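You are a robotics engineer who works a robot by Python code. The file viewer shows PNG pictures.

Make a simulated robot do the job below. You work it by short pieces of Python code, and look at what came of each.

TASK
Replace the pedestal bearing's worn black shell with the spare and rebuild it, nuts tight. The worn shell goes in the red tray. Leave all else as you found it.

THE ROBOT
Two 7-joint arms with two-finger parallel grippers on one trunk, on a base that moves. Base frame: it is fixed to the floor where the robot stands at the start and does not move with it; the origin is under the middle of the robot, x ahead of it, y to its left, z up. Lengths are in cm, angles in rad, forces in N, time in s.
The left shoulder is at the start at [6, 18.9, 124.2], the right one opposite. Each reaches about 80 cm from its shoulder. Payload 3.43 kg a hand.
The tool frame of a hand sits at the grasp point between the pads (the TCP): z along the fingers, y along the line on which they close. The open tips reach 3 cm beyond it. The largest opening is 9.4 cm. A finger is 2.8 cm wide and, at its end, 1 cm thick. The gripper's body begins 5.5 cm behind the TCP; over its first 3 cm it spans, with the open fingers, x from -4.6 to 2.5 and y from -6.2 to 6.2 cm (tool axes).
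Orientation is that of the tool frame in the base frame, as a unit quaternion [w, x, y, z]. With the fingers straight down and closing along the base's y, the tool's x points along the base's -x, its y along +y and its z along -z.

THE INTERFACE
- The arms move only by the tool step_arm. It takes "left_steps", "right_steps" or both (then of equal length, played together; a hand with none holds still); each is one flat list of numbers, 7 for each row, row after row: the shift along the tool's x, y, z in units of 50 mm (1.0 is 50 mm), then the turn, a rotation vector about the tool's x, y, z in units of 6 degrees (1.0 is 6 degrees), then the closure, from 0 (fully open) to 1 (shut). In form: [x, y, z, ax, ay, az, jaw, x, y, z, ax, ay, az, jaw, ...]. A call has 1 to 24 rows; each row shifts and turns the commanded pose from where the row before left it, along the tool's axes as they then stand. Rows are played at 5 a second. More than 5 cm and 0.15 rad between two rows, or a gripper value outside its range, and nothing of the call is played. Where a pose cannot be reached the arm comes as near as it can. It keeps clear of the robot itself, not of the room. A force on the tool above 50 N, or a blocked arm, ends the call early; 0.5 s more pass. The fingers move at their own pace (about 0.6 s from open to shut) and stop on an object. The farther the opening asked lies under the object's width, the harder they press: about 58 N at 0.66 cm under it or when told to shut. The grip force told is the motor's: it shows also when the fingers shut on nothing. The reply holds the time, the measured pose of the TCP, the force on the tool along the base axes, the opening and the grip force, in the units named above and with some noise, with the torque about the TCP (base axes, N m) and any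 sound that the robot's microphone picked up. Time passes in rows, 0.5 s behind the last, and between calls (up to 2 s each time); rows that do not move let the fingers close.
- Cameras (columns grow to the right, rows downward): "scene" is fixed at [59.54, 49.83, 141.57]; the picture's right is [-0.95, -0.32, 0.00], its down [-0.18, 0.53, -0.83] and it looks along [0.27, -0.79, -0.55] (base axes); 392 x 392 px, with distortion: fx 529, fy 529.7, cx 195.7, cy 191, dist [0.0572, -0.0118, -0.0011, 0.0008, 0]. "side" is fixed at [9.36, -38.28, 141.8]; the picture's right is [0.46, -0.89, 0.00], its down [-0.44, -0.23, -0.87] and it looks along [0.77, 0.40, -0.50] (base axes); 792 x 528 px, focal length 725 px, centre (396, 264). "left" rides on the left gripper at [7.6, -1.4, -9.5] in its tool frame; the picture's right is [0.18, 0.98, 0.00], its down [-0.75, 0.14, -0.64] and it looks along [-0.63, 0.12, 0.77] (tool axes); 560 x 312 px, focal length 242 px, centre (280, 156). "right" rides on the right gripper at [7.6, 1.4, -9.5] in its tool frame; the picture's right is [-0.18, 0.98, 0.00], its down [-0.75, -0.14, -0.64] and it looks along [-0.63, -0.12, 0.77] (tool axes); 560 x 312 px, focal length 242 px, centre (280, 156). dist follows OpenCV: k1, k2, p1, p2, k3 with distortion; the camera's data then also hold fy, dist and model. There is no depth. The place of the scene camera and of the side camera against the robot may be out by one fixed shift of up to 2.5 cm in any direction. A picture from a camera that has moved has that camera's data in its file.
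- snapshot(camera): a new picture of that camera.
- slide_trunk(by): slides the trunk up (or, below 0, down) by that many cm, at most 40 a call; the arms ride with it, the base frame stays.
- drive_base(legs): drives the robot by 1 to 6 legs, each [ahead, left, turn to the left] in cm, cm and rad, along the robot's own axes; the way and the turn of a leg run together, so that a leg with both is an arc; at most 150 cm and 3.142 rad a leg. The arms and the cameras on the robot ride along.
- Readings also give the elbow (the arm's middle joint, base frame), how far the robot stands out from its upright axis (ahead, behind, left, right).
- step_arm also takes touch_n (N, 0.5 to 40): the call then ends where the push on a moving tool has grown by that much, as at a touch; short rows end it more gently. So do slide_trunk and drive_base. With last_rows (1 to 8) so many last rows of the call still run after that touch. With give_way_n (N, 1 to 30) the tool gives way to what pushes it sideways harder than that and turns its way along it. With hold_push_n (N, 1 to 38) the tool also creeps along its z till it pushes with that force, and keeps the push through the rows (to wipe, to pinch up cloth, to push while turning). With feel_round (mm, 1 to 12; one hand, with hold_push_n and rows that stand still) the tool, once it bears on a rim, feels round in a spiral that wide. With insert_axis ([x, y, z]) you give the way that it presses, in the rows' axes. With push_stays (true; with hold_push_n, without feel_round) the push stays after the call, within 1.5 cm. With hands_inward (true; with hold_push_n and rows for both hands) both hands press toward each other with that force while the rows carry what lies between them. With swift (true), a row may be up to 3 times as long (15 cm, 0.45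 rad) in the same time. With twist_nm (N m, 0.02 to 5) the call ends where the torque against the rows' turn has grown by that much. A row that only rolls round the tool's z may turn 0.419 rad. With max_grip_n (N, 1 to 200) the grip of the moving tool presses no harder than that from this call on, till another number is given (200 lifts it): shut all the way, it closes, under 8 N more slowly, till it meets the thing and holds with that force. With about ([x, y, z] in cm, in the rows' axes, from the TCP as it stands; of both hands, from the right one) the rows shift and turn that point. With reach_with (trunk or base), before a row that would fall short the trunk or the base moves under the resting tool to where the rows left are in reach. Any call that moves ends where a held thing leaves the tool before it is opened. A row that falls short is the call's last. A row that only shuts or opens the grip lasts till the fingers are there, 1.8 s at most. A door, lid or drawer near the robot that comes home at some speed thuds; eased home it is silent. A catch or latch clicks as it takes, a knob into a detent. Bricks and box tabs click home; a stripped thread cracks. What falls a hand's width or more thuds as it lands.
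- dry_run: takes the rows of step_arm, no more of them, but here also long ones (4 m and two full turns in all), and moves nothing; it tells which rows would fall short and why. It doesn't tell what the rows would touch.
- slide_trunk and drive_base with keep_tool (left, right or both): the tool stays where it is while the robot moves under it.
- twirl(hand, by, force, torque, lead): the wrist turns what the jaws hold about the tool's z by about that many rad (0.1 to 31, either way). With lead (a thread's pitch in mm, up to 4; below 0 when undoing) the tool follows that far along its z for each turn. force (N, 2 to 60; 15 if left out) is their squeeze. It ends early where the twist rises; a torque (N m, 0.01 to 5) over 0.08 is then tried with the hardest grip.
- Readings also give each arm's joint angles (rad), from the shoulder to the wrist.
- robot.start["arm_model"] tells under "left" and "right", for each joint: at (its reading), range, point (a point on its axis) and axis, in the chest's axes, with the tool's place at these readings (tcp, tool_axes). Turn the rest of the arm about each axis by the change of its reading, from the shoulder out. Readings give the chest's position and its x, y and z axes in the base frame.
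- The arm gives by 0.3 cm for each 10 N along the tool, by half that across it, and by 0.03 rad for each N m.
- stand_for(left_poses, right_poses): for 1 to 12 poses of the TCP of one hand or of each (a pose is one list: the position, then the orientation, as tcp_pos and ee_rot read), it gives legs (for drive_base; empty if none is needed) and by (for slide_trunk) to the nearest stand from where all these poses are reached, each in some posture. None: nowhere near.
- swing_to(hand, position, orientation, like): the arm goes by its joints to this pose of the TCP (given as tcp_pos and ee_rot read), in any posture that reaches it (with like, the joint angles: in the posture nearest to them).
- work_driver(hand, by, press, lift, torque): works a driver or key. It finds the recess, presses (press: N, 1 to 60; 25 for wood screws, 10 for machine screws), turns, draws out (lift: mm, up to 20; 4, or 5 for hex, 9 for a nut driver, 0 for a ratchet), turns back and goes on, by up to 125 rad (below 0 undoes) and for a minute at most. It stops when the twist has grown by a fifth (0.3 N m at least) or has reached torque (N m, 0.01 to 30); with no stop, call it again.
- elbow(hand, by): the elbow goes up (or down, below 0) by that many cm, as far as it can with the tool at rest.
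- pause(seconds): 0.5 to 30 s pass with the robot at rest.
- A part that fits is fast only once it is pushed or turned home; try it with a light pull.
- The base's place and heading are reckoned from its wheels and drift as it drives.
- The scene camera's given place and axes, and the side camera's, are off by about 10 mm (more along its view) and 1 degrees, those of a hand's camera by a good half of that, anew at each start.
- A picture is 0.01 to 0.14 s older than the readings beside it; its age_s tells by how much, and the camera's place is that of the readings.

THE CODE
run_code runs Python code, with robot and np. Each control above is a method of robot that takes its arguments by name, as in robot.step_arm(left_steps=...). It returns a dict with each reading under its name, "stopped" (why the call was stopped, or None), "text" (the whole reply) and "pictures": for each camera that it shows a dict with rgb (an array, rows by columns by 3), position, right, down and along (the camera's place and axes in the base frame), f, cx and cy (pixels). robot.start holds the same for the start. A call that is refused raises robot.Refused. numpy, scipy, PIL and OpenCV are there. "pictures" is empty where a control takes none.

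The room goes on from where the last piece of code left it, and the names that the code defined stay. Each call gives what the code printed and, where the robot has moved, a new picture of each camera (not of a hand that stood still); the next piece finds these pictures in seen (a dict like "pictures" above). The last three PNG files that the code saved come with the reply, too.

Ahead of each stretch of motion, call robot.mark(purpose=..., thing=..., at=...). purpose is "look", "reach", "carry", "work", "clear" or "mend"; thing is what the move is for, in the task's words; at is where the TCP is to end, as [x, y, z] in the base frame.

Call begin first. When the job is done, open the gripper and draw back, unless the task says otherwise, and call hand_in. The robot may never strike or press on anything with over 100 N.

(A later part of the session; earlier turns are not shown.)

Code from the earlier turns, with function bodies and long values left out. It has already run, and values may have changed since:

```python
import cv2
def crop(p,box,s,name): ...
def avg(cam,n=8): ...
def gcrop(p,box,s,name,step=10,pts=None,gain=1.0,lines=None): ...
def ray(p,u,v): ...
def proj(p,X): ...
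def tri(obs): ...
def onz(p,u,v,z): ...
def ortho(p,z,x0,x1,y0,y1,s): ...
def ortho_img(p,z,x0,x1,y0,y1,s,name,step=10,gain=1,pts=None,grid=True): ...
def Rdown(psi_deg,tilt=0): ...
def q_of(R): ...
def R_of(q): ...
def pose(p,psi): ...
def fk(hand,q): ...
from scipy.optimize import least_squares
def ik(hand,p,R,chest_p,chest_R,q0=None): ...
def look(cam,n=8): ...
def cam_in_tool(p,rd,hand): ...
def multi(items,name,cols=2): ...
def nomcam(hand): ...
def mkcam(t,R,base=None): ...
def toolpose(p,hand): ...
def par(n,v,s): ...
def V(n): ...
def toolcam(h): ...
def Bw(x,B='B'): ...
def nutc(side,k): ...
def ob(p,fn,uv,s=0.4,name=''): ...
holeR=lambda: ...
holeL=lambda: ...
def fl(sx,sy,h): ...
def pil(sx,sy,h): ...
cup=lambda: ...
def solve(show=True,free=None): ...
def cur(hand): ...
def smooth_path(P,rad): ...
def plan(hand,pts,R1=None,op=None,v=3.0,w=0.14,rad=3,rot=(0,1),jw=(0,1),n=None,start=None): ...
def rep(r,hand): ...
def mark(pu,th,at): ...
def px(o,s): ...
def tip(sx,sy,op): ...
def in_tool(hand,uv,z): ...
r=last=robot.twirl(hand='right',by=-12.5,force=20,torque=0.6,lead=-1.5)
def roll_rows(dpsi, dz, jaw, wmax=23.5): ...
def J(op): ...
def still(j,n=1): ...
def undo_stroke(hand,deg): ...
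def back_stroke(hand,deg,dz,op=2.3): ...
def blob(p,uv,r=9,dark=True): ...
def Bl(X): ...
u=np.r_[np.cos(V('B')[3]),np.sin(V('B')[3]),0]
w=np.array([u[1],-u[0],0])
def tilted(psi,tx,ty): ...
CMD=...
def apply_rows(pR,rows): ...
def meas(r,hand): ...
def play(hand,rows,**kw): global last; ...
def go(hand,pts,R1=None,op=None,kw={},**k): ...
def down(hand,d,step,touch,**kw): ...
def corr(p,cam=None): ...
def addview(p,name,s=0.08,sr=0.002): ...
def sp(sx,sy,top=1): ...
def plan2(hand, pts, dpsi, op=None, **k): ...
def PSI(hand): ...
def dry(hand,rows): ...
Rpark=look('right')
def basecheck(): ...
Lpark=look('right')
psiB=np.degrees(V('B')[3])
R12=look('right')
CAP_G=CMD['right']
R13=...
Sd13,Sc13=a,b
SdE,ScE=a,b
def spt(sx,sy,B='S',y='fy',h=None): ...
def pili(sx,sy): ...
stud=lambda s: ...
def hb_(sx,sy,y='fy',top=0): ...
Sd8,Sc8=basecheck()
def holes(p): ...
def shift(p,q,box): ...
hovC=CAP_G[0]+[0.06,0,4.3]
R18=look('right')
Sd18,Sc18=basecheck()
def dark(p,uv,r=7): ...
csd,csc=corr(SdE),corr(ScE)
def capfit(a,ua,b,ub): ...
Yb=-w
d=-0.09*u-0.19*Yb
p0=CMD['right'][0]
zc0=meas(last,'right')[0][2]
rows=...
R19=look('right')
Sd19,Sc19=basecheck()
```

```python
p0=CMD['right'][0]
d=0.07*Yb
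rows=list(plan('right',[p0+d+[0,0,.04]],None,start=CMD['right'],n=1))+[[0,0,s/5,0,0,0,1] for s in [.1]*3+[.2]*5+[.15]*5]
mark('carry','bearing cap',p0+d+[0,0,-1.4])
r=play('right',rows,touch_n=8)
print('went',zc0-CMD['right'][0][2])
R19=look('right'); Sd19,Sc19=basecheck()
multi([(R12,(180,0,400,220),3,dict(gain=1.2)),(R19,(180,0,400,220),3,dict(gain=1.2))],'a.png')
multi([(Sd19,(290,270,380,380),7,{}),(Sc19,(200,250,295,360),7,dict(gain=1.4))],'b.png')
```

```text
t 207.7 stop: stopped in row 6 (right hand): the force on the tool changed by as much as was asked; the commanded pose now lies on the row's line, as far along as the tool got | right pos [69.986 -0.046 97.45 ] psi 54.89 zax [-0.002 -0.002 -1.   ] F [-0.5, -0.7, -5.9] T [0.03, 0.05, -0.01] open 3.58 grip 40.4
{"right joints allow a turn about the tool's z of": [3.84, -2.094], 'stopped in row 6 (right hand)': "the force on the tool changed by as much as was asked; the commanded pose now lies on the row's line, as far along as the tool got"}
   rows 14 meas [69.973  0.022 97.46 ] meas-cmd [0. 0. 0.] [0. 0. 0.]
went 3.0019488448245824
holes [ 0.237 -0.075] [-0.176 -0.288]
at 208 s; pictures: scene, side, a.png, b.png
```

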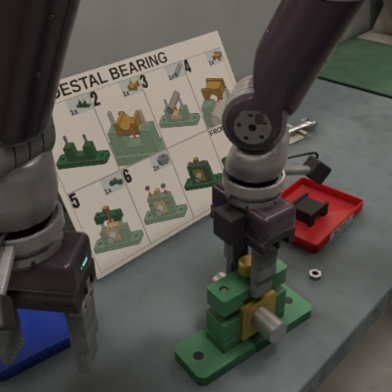

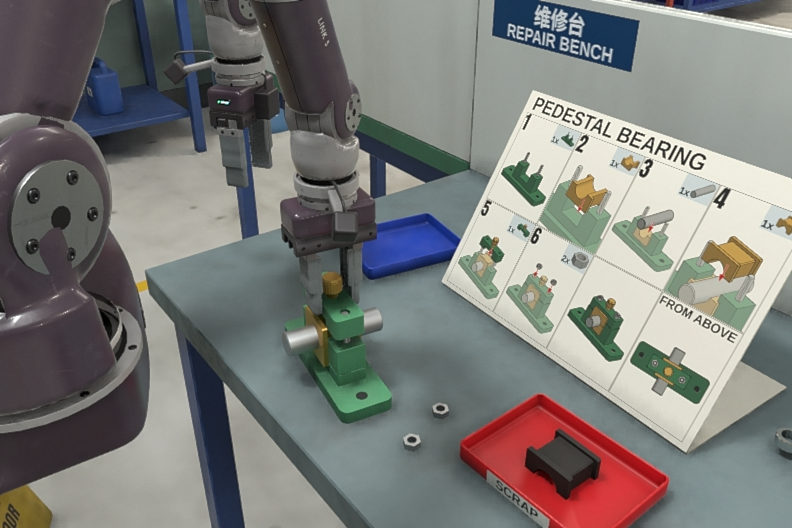

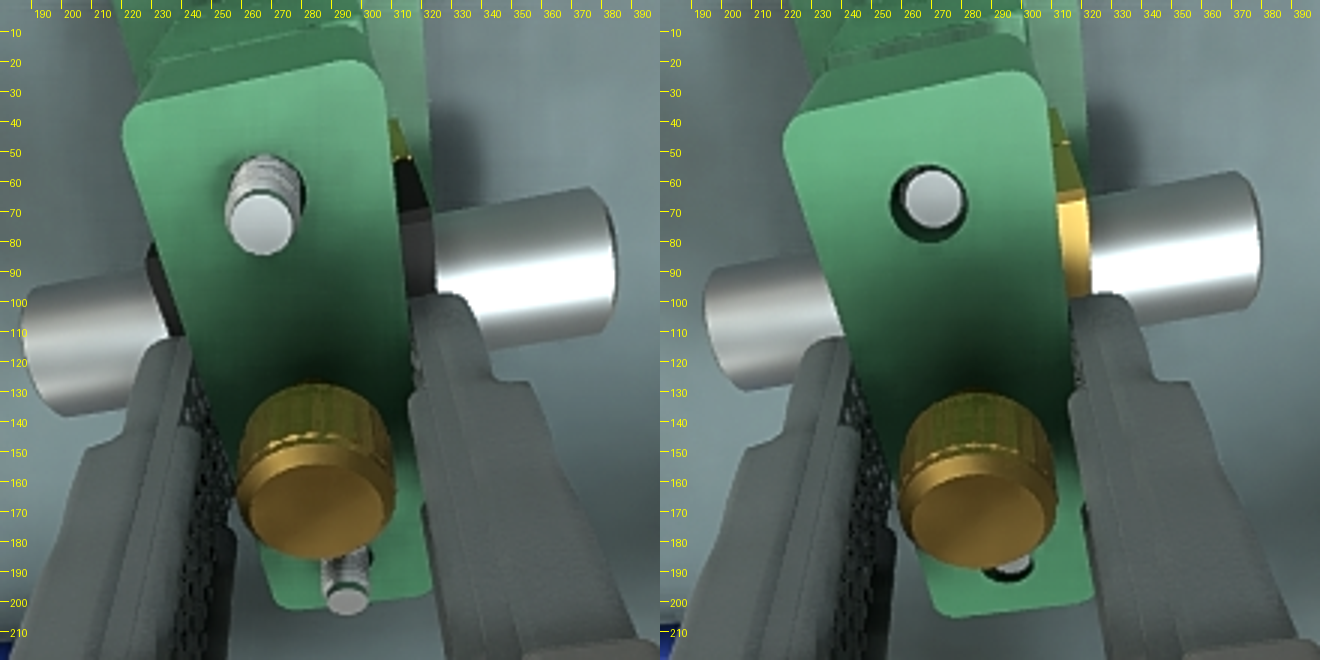

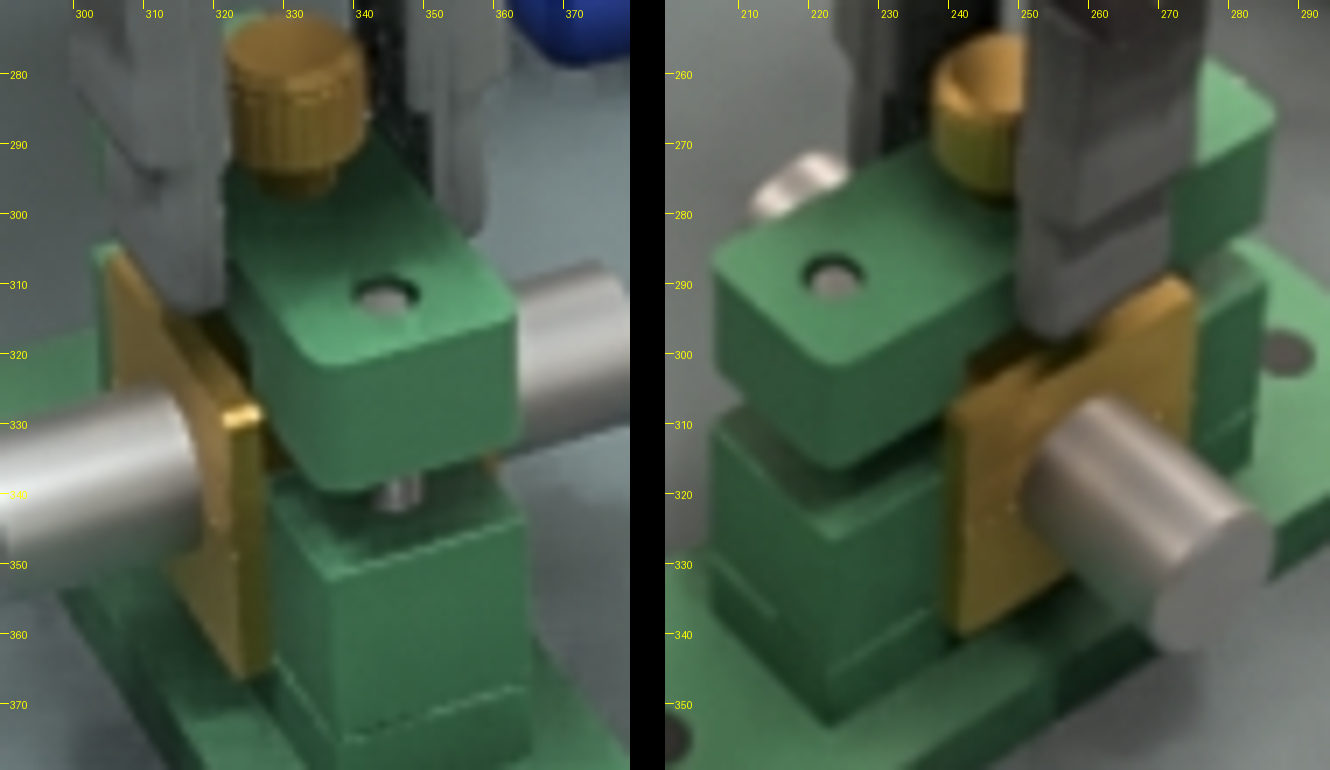

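```python
multi([(R19,(245,42,295,92),11,dict(gain=1.5,step=5)),(R19,(272,165,322,215),11,dict(gain=1.8,step=5)),(R12,(245,42,295,92),11,dict(gain=1.5,step=5)),(R12,(272,165,322,215),11,dict(gain=1.8,step=5))],'a.png')
multi([(R19,(285,0,335,105),9,dict(gain=1.3,step=5)),(R12,(285,0,335,105),9,dict(gain=1.3,step=5))],'b.png')
multi([(Sd19,(300,295,370,355),9,dict(gain=1.5)),(Sc19,(222,275,292,335),9,dict(gain=2)),(Sd8,(300,295,370,355),9,dict(gain=1.3)),(Sc8,(222,275,292,335),9,dict(gain=1.6))],'c.png')
```

```text
at 208 s; pictures: a.png, b.png, c.png
```

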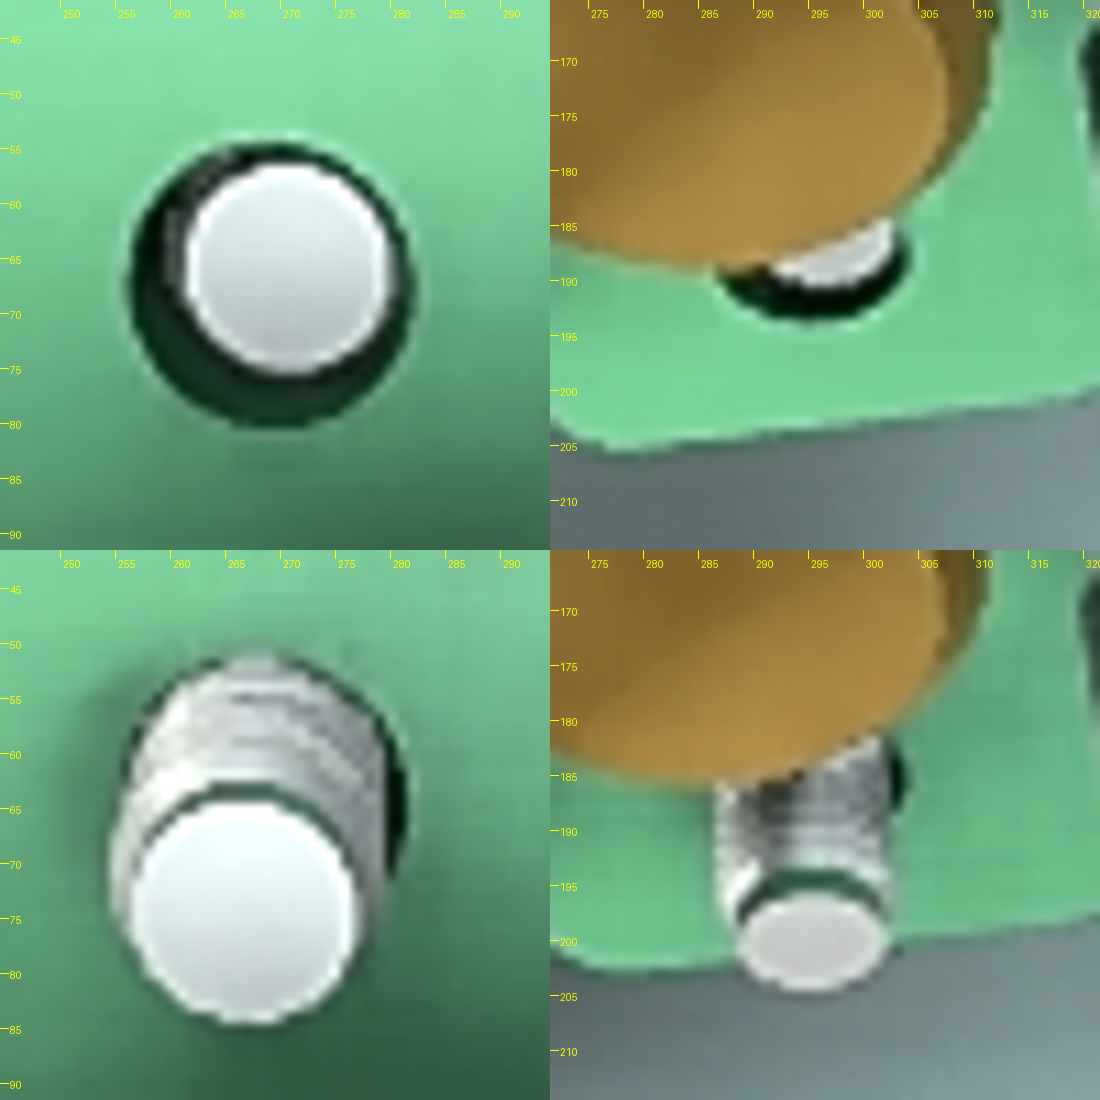

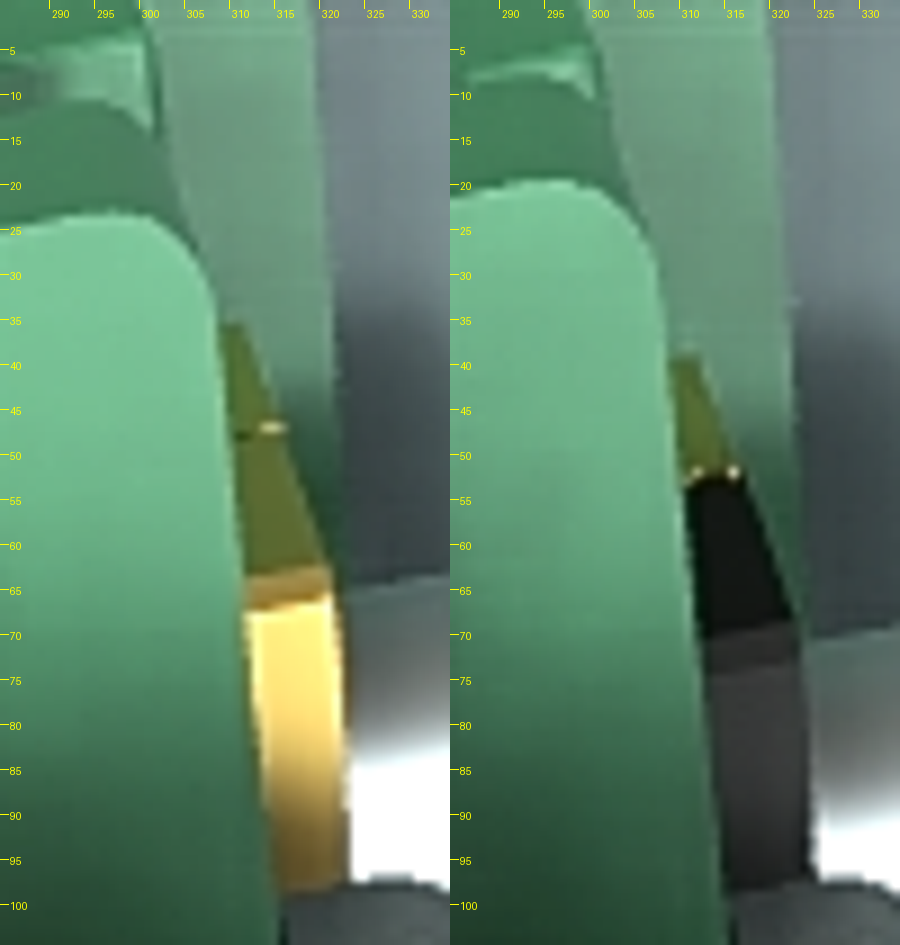

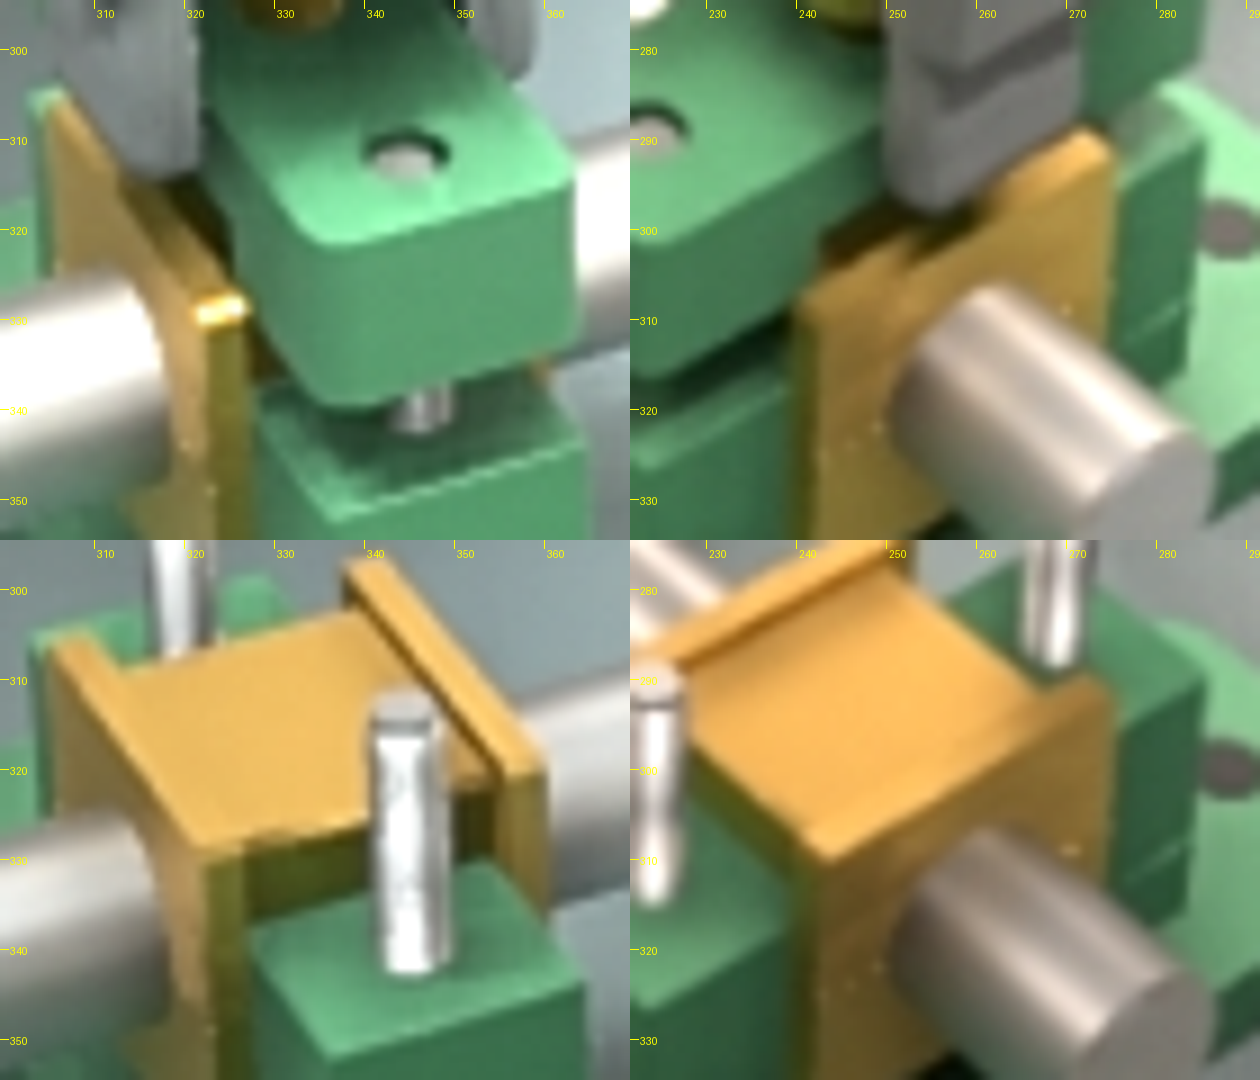

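```python
p0=CMD['right'][0]
d=0.075*Yb
rows=list(plan('right',[p0+d+[0,0,.05]],None,start=CMD['right'],n=1))+[[0,0,s/5,0,0,0,1] for s in [.05,.1,.1]+[.2]*5+[.15]*5]
r=play('right',rows,touch_n=9)
print('went',zc0-CMD['right'][0][2])
R20=look('right'); Sd20,Sc20=basecheck()
multi([(R12,(180,0,400,220),3,dict(gain=1.2)),(R20,(180,0,400,220),3,dict(gain=1.2))],'a.png')
multi([(Sd20,(290,270,380,380),7,{}),(Sc20,(200,250,295,360),7,dict(gain=1.4))],'b.png')
```

```text
t 209.5 stop: stopped in row 6 (right hand): the force on the tool changed by as much as was asked; the commanded pose now lies on the row's line, as far along as the tool got | right pos [69.959  0.105 97.415] psi 54.86 zax [ 0.001 -0.002 -1.   ] F [-0.1, -0.4, -6.2] T [-0.02, -0.02, -0.01] open 3.58 grip 40.5
{"right joints allow a turn about the tool's z of": [3.84, -2.094], 'stopped in row 6 (right hand)': "the force on the tool changed by as much as was asked; the commanded pose now lies on the row's line, as far along as the tool got"}
   rows 14 meas [70.005  0.057 97.483] meas-cmd [0. 0. 0.] [0. 0. 0.]
went 2.979688145213302
holes [ 0.259 -0.094] [-0.217 -0.273]
at 209 s; pictures: scene, side, a.png, b.png
```

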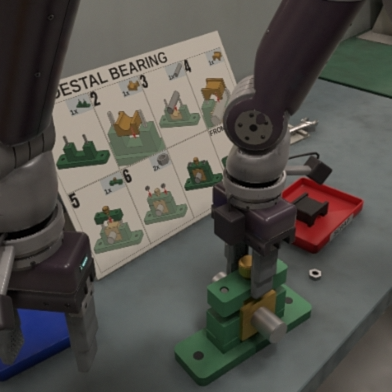

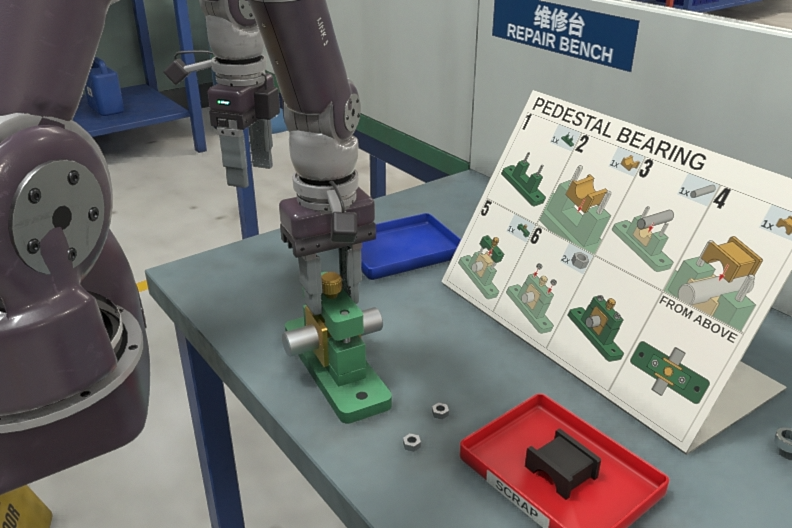

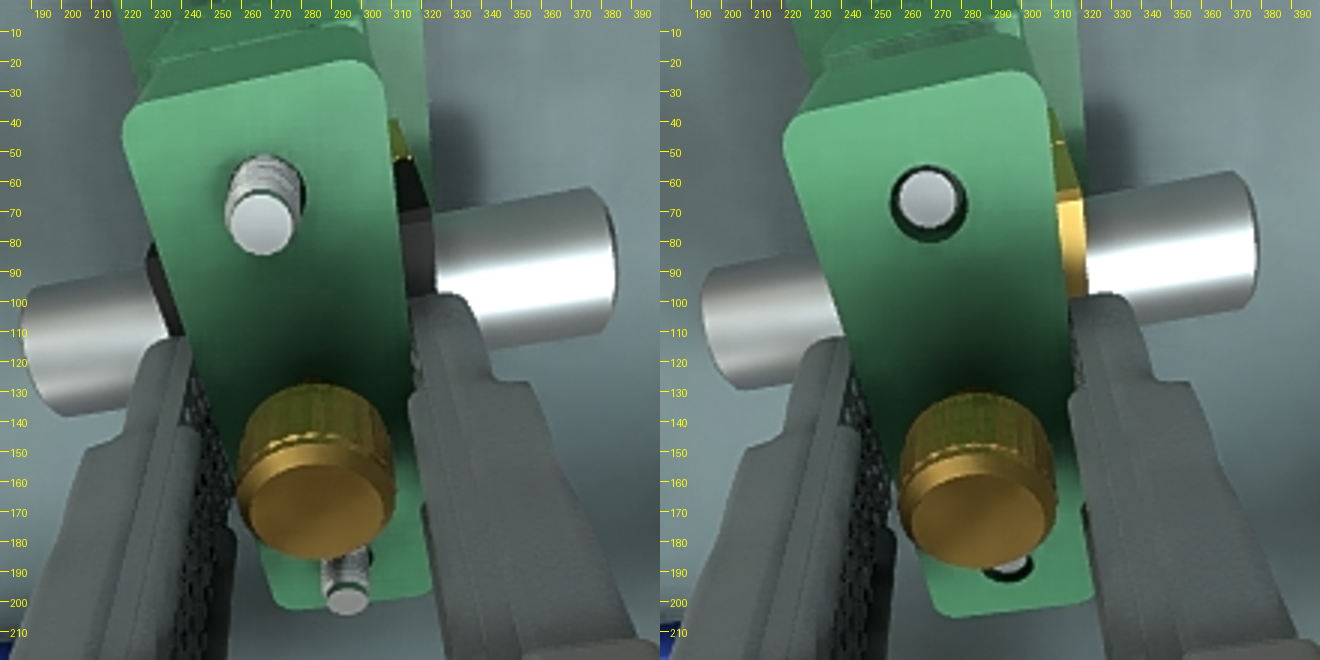

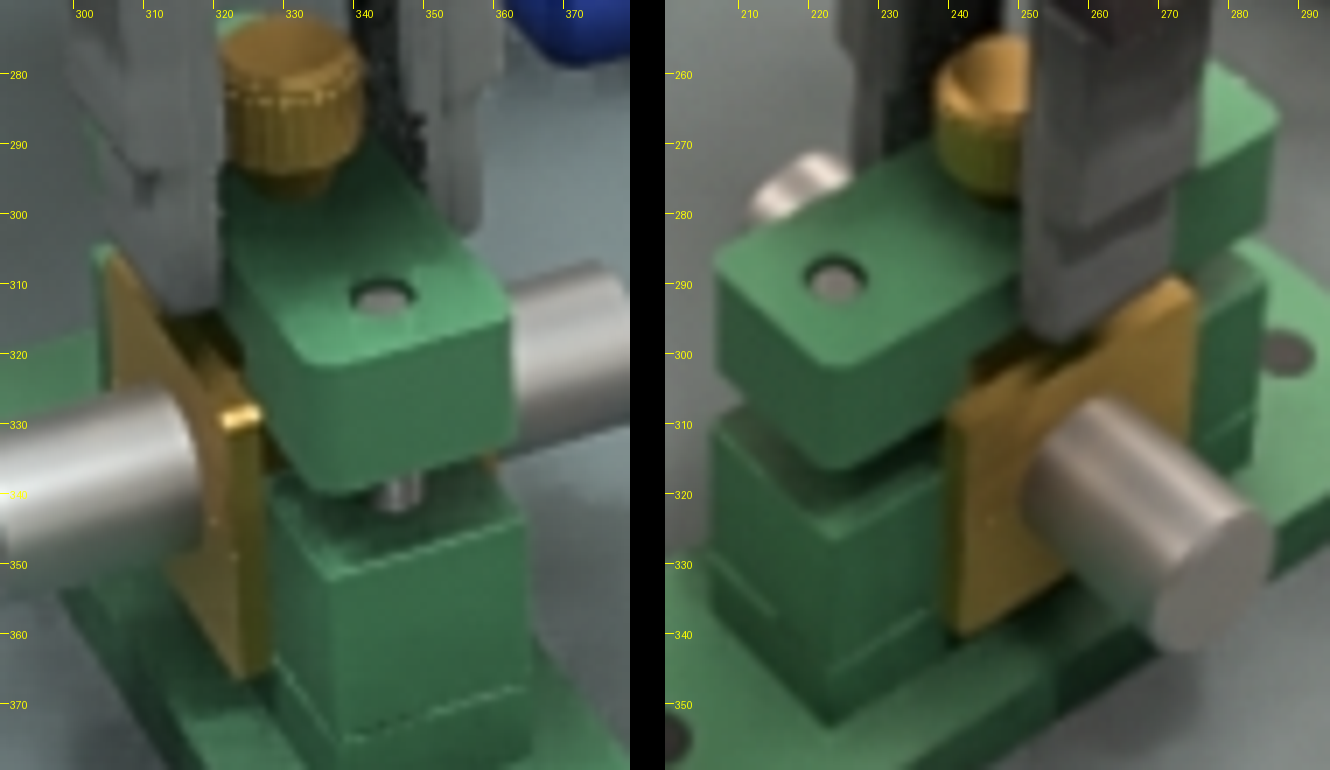

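```python
mark('work','bearing cap',CMD['right'][0]-[0,0,1.3])
r=play('right',[[0,0,.2/5,0,0,0,1]]*2+still(1,2))
def contact(r,W=-5.9,rz=-0.044):
    F=np.array(r['right_mean force'])-[0,0,W]; T=np.array(r['right_wrist_torque'])
    ry=(T[0]+rz*F[1])/F[2]; rx=(rz*F[0]-T[1])/F[2]; v=np.array([rx,ry,0])*100
    print('F u,Y,z',F@u,F@Yb,F[2],'contact u,Y',v@u,v@Yb)
contact(r)
R21=look('right'); Sd21,Sc21=basecheck()
multi([(R21,(245,42,295,92),11,dict(gain=1.5,step=5)),(R21,(272,165,322,215),11,dict(gain=1.8,step=5))],'a.png')
multi([(Sd21,(290,270,380,380),7,{}),(Sc21,(200,250,295,360),7,dict(gain=1.4))],'b.png')
```

```text
t 210.3 stop: None | right pos [69.911  0.118 97.201] psi 54.79 zax [ 0.001 -0.004 -1.   ] F [2.2, -0.6, -5.2] T [-0.07, -0.03, 0.0] open 3.58 grip 41.1
{'left_mean force': [0.15, 0.05, 0.1], 'right_mean force': [1.47, -0.76, -6.14], "right joints allow a turn about the tool's z of": [3.84, -2.094]}
   rows 4 meas [69.88   0.064 97.161] meas-cmd [-0.124  0.008  0.078] [-0.001 -0.002 -0.001]
F u,Y,z 0.22245389278046226 -1.6398214127114021 -0.23999999999999932 contact u,Y 20.770082579778123 -3.0758111245075286
holes [ 0.302 -0.081] [-0.236 -0.31 ]
at 210 s; pictures: scene, right, side, a.png, b.png
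```

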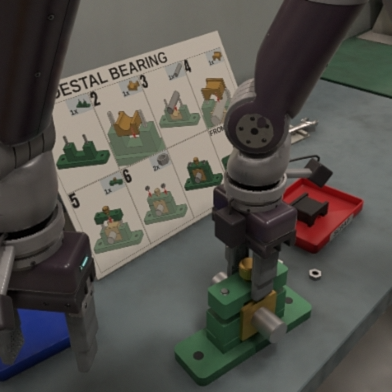

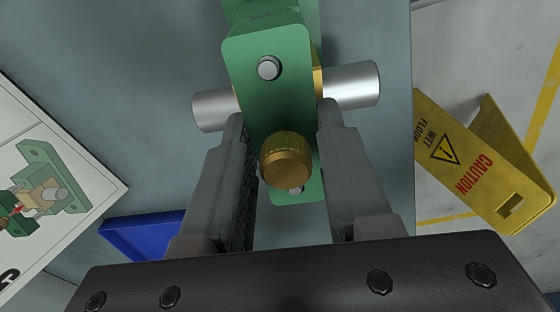

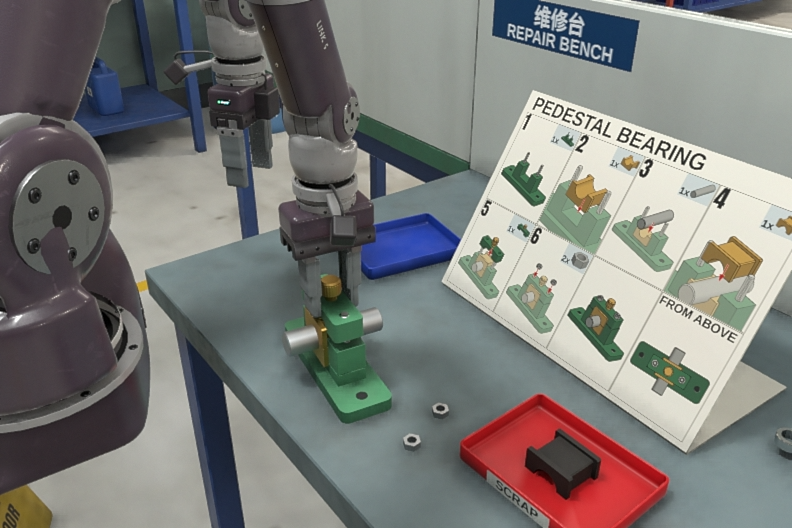

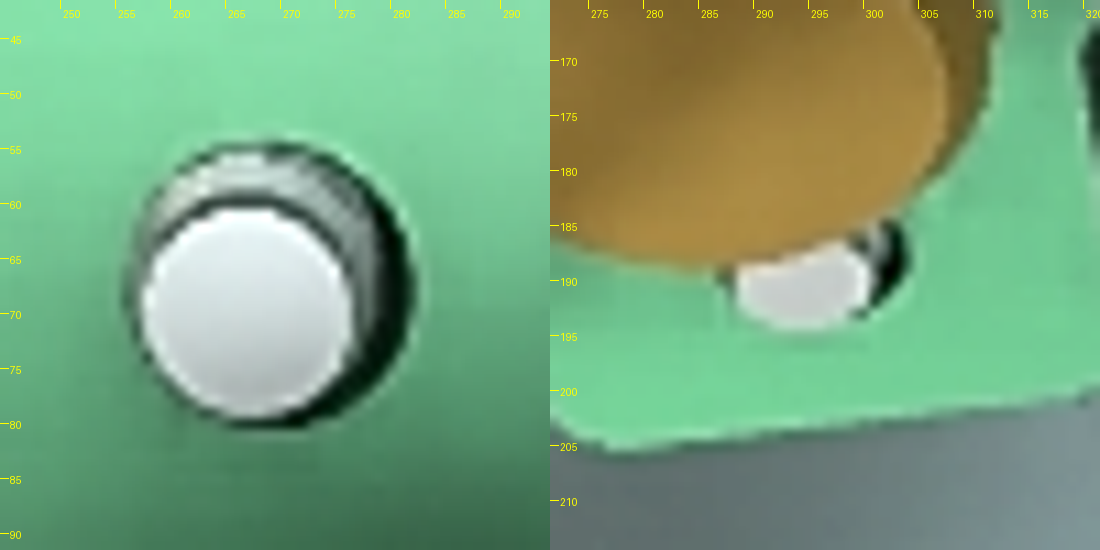

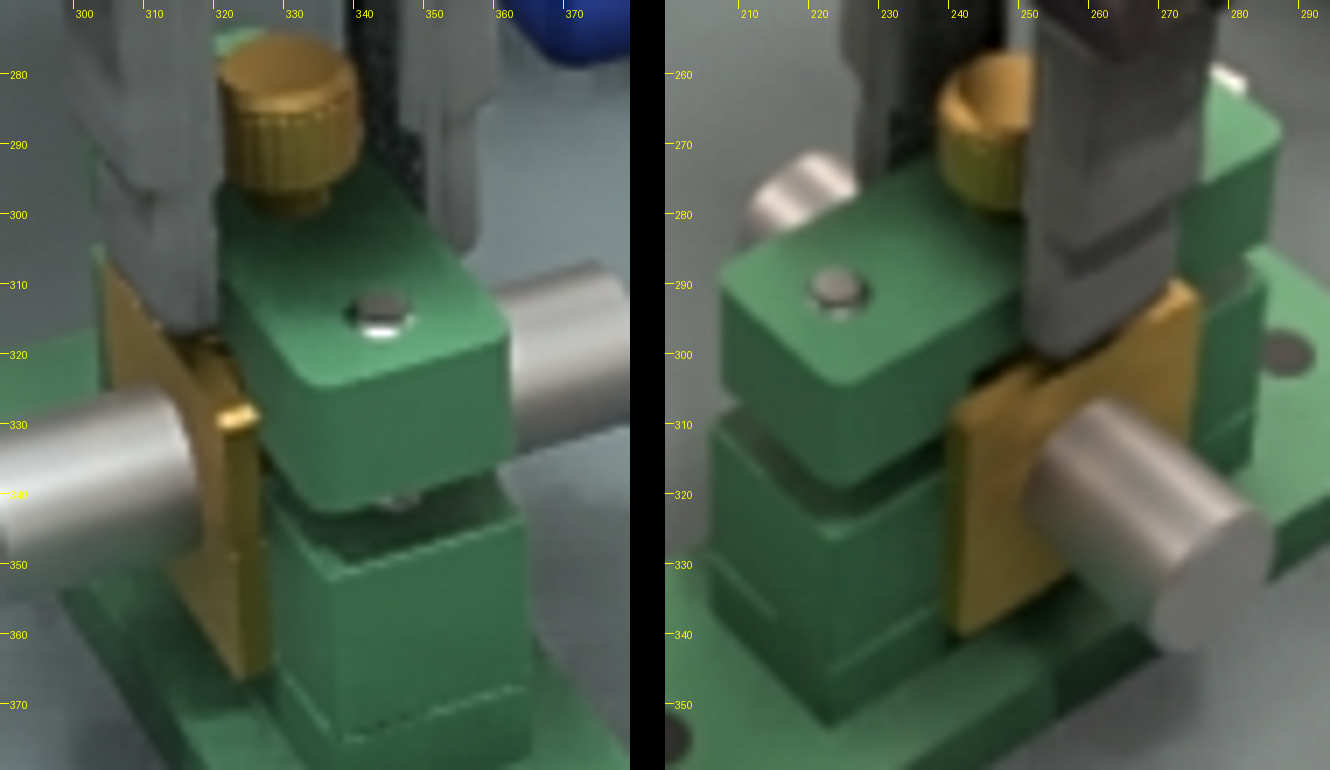

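```python
p0=CMD['right'][0]
mark('carry','bearing cap',p0-[0,0,1.0])
rows=list(plan('right',[p0-0.05*Yb+[0,0,-.15]],None,start=CMD['right'],n=1))+[[0,0,s/5,0,0,0,1] for s in [.2]*4+[.15]*3]+still(1,2)
r=play('right',rows,touch_n=18)
print('went',zc0-meas(r,'right')[0][2]); 
if 'right_mean force' in r: contact(r)
R22=look('right'); Sd22,Sc22=basecheck()
multi([(R12,(180,0,400,220),3,dict(gain=1.2)),(R22,(180,0,400,220),3,dict(gain=1.2))],'a.png')
multi([(Sd22,(290,270,380,380),7,{}),(Sc22,(200,250,295,360),7,dict(gain=1.4))],'b.png')
```

```text
t 212.5 stop: None | right pos [69.995  0.138 96.176] psi 54.76 zax [ 0.     0.001 -1.   ] F [-0.3, 0.1, 7.8] T [0.08, 0.16, -0.05] open 3.58 grip 40.5
{'left_mean force': [0.02, 0.17, 0.13], 'right_mean force': [0.03, -0.04, 6.7], "right joints allow a turn about the tool's z of": [3.84, -2.094]}
   rows 10 meas [70.028  0.129 96.143] meas-cmd [-0.017  0.105  0.46 ] [ 0.004 -0.001 -0.001]
went 4.319259982114474
F u,Y,z -0.015505114422299083 -0.04753515990034548 12.600000000000001 contact u,Y -0.20442590995725832 1.4207320777174544
holes [ 0.279 -0.123] [-0.271 -0.363]
at 213 s; pictures: scene, right, side, a.png, b.png
```

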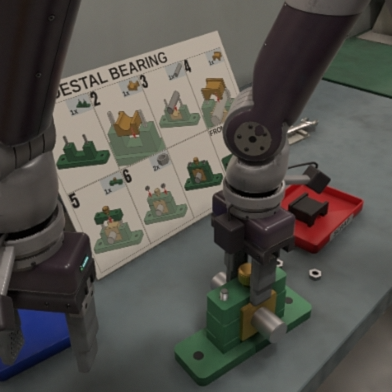

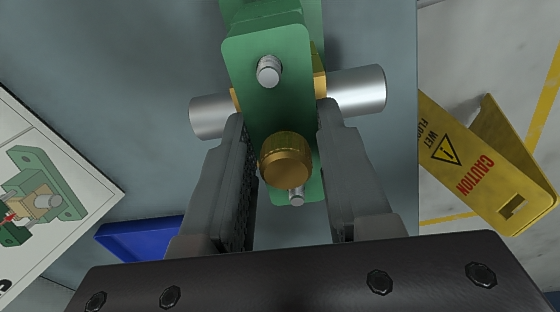

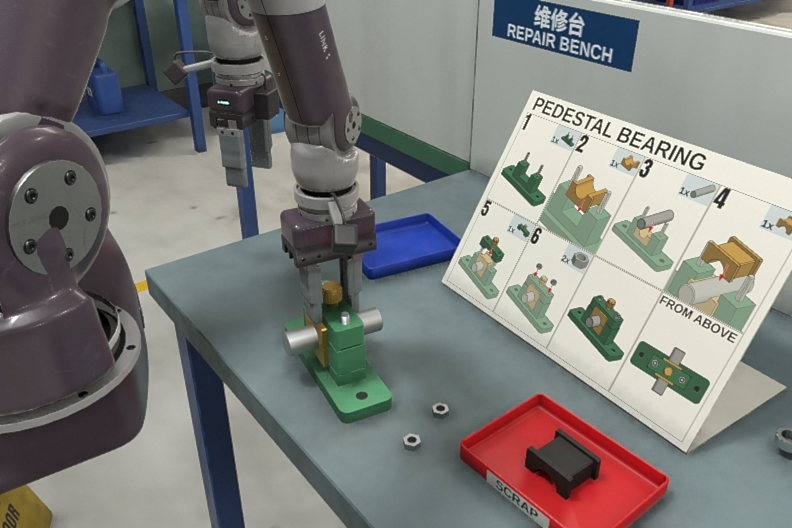

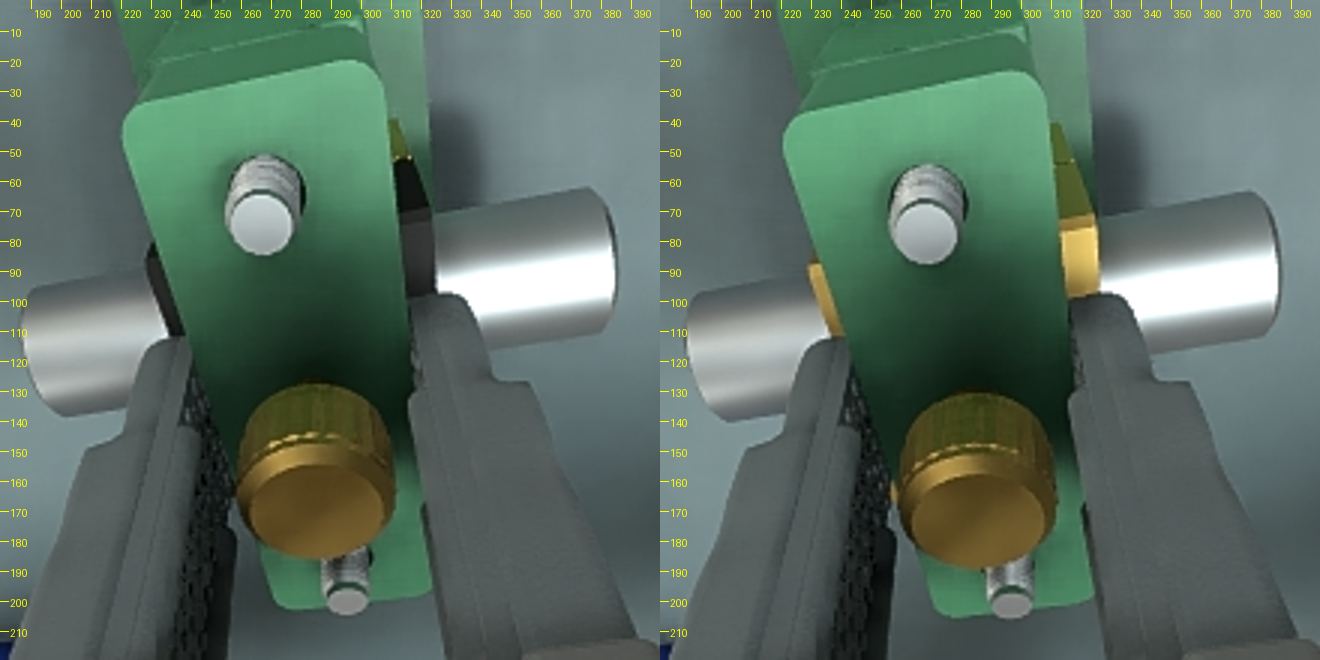

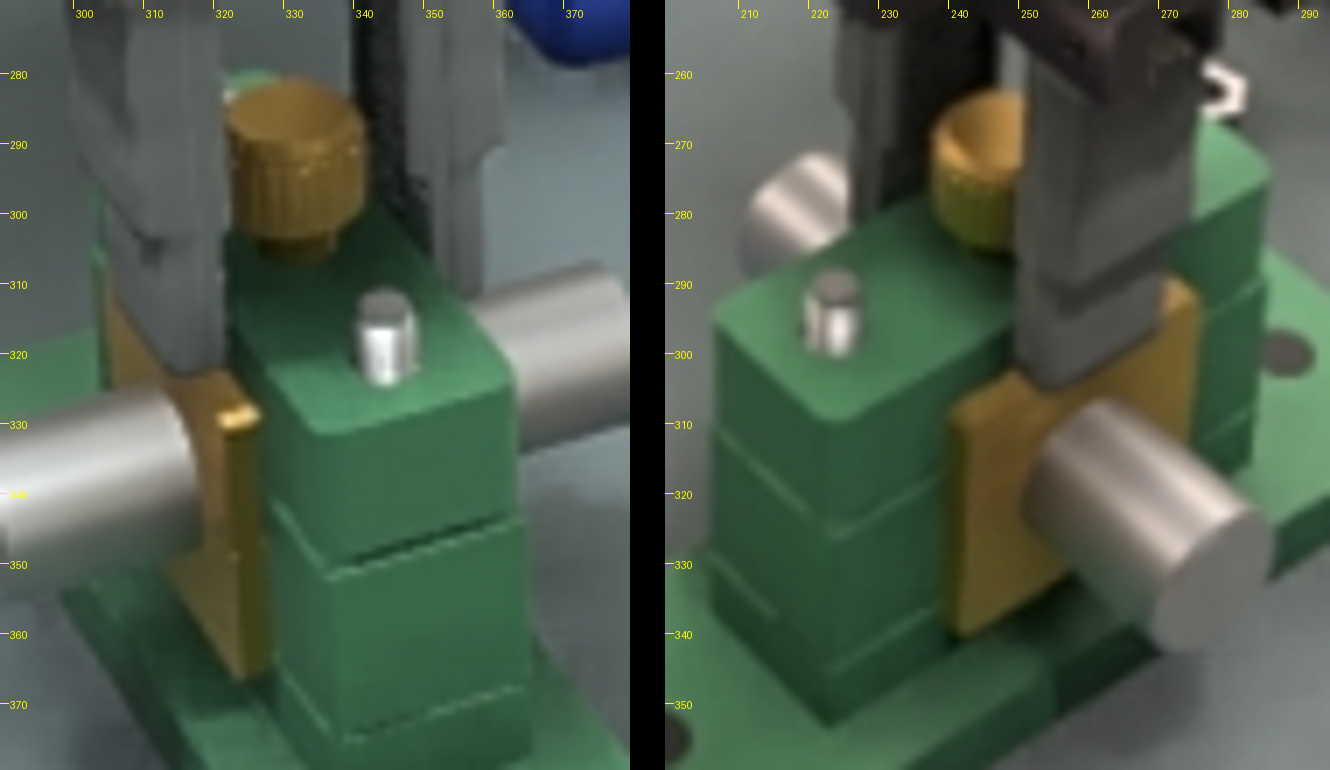

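```python
def nut_hole(p,uv=(284,135)):
    x0,y0=uv[0]-14,uv[1]-12; g=p['rgb'][y0:y0+25,x0:x0+29].astype(float).mean(2)
    G=cv2.resize(g,None,fx=8,fy=8,interpolation=cv2.INTER_CUBIC); return G
def hexfit(p,hand,zt,x0=(0,0,0),H=0.8):
    # score hexagon + bore edges of a nut in tool coordinates
    g=cv2.GaussianBlur(np.log(p['rgb'].astype(np.float32)+12),(0,0),0.6); cam=corr(toolcam(hand))
    from scipy.ndimage import map_coordinates
    def S(x):
        a=x[2]+np.radians(np.arange(7)*60); C=np.stack([x[0]+.99*np.cos(a),x[1]+.99*np.sin(a),np.full(7,zt)],1)
        P=[];Q=[]
        for i in range(6):
            for s in np.linspace(.12,.88,9):
                q=C[i]*(1-s)+C[i+1]*s; n=(C[i]+C[i+1])/2-[x[0],x[1],zt]; n/=np.linalg.norm(n); P.append(q-.05*n);Q.append(q+.05*n)
        for t in np.linspace(0,2*np.pi,30,endpoint=False):
            n=np.array([np.cos(t),np.sin(t),0]); q=np.array([x[0],x[1],zt])+.53*n; P.append(q-.05*n);Q.append(q+.05*n)
        a_,b_=proj(cam,P),proj(cam,Q)
        d=np.stack([map_coordinates(g[...,k],a_.T[::-1],order=1)-map_coordinates(g[...,k],b_.T[::-1],order=1) for k in range(3)],1)
        return -np.sqrt(np.linalg.norm(d,axis=1)+.02).mean()
    from scipy.optimize import minimize
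    best=min(((S([x0[0]+dx,x0[1]+dy,x0[2]+da]),[x0[0]+dx,x0[1]+dy,x0[2]+da]) for dx in np.arange(-.4,.41,.08) for dy in np.arange(-.32,.33,.08) for da in (-.12,0,.12)),key=lambda t:t[0])
    x=minimize(S,best[1],method='Nelder-Mead',options=dict(initial_simplex=np.array(best[1])+np.r_[np.zeros((1,3)),np.eye(3)*.04])).x
    a=x[2]+np.radians(np.arange(6)*60)
    return x,proj(cam,np.stack([x[0]+.99*np.cos(a),x[1]+.99*np.sin(a),np.full(6,zt)],1))
xl,_=hexfit(Lpark,'right',88.02-85.78); xr,_=hexfit(Rpark,'right',87.99-85.78); print(xl,xr)
nutLw=np.array([62.58,-14.37,0])+Rdown(100)@[xl[0],xl[1],0]; nutRw=np.array([68.55,-14.97,0])+Rdown(97)@[xr[0],xr[1],0]; print(nutLw,nutRw)
p0=CMD['right'][0]
mark('clear','bearing cap',p0+[0,0,.4])
play('right',[[0,0,-.4/5,0,0,0,J(4.8)]]+still(J(4.8)))
tg=np.r_[nutLw[:2]+[.05,-.05],88.03]
mark('reach','left nut',tg)
go('right',[[p0[0],p0[1],101.8],[tg[0],tg[1],101.5],tg],Rdown(100),2.7,rot=(.15,.85),jw=(.2,.7),rad=[2,6],v=2.6)
N1=look('right'); x1,pt=hexfit(N1,'right',meas(last,'right')[0][2]-85.78); print(x1)
gcrop(N1,(220,70,350,190),7,'a.png',gain=1.6,pts=pt)
a,b=basecheck()
multi([(a,(275,270,380,400),6,{}),(b,(190,250,295,380),6,dict(gain=1.4))],'b.png')
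```

```text
[ 0.002 -0.018 -0.018] [-0.005 -0.022 -0.012]
[ 62.598 -14.369   0.   ] [ 68.571 -14.962   0.   ]
t 213.2 stop: None | right pos [70.021 -0.091 96.112] psi 54.85 zax [-0.002  0.    -1.   ] F [-0.3, -0.1, 0.4] T [-0.02, 0.01, 0.01] open 4.8 grip 1.3
{"right joints allow a turn about the tool's z of": [3.84, -2.094]}
   rows 2 meas [70.015 -0.001 96.056] meas-cmd [-0.029 -0.026 -0.026] [ 0.004  0.002 -0.   ]
t 216.7 stop: None | right pos [ 62.6   -14.257  87.883] psi 100.21 zax [-0.    -0.001 -1.   ] F [0.0, -0.3, 0.7] T [0.0, 0.0, 0.02] open 2.65 grip 0.0
{"right joints allow a turn about the tool's z of": [6.283, -0.873]}
   rows 15 meas [ 62.67  -14.324  87.932] meas-cmd [ 0.022  0.096 -0.098] [-0.001 -0.001  0.004]
[-0.04   0.083  0.017]
holes [ 0.33  -0.053] [-0.236 -0.282]
at 217 s; pictures: scene, right, side, a.png, b.png
```

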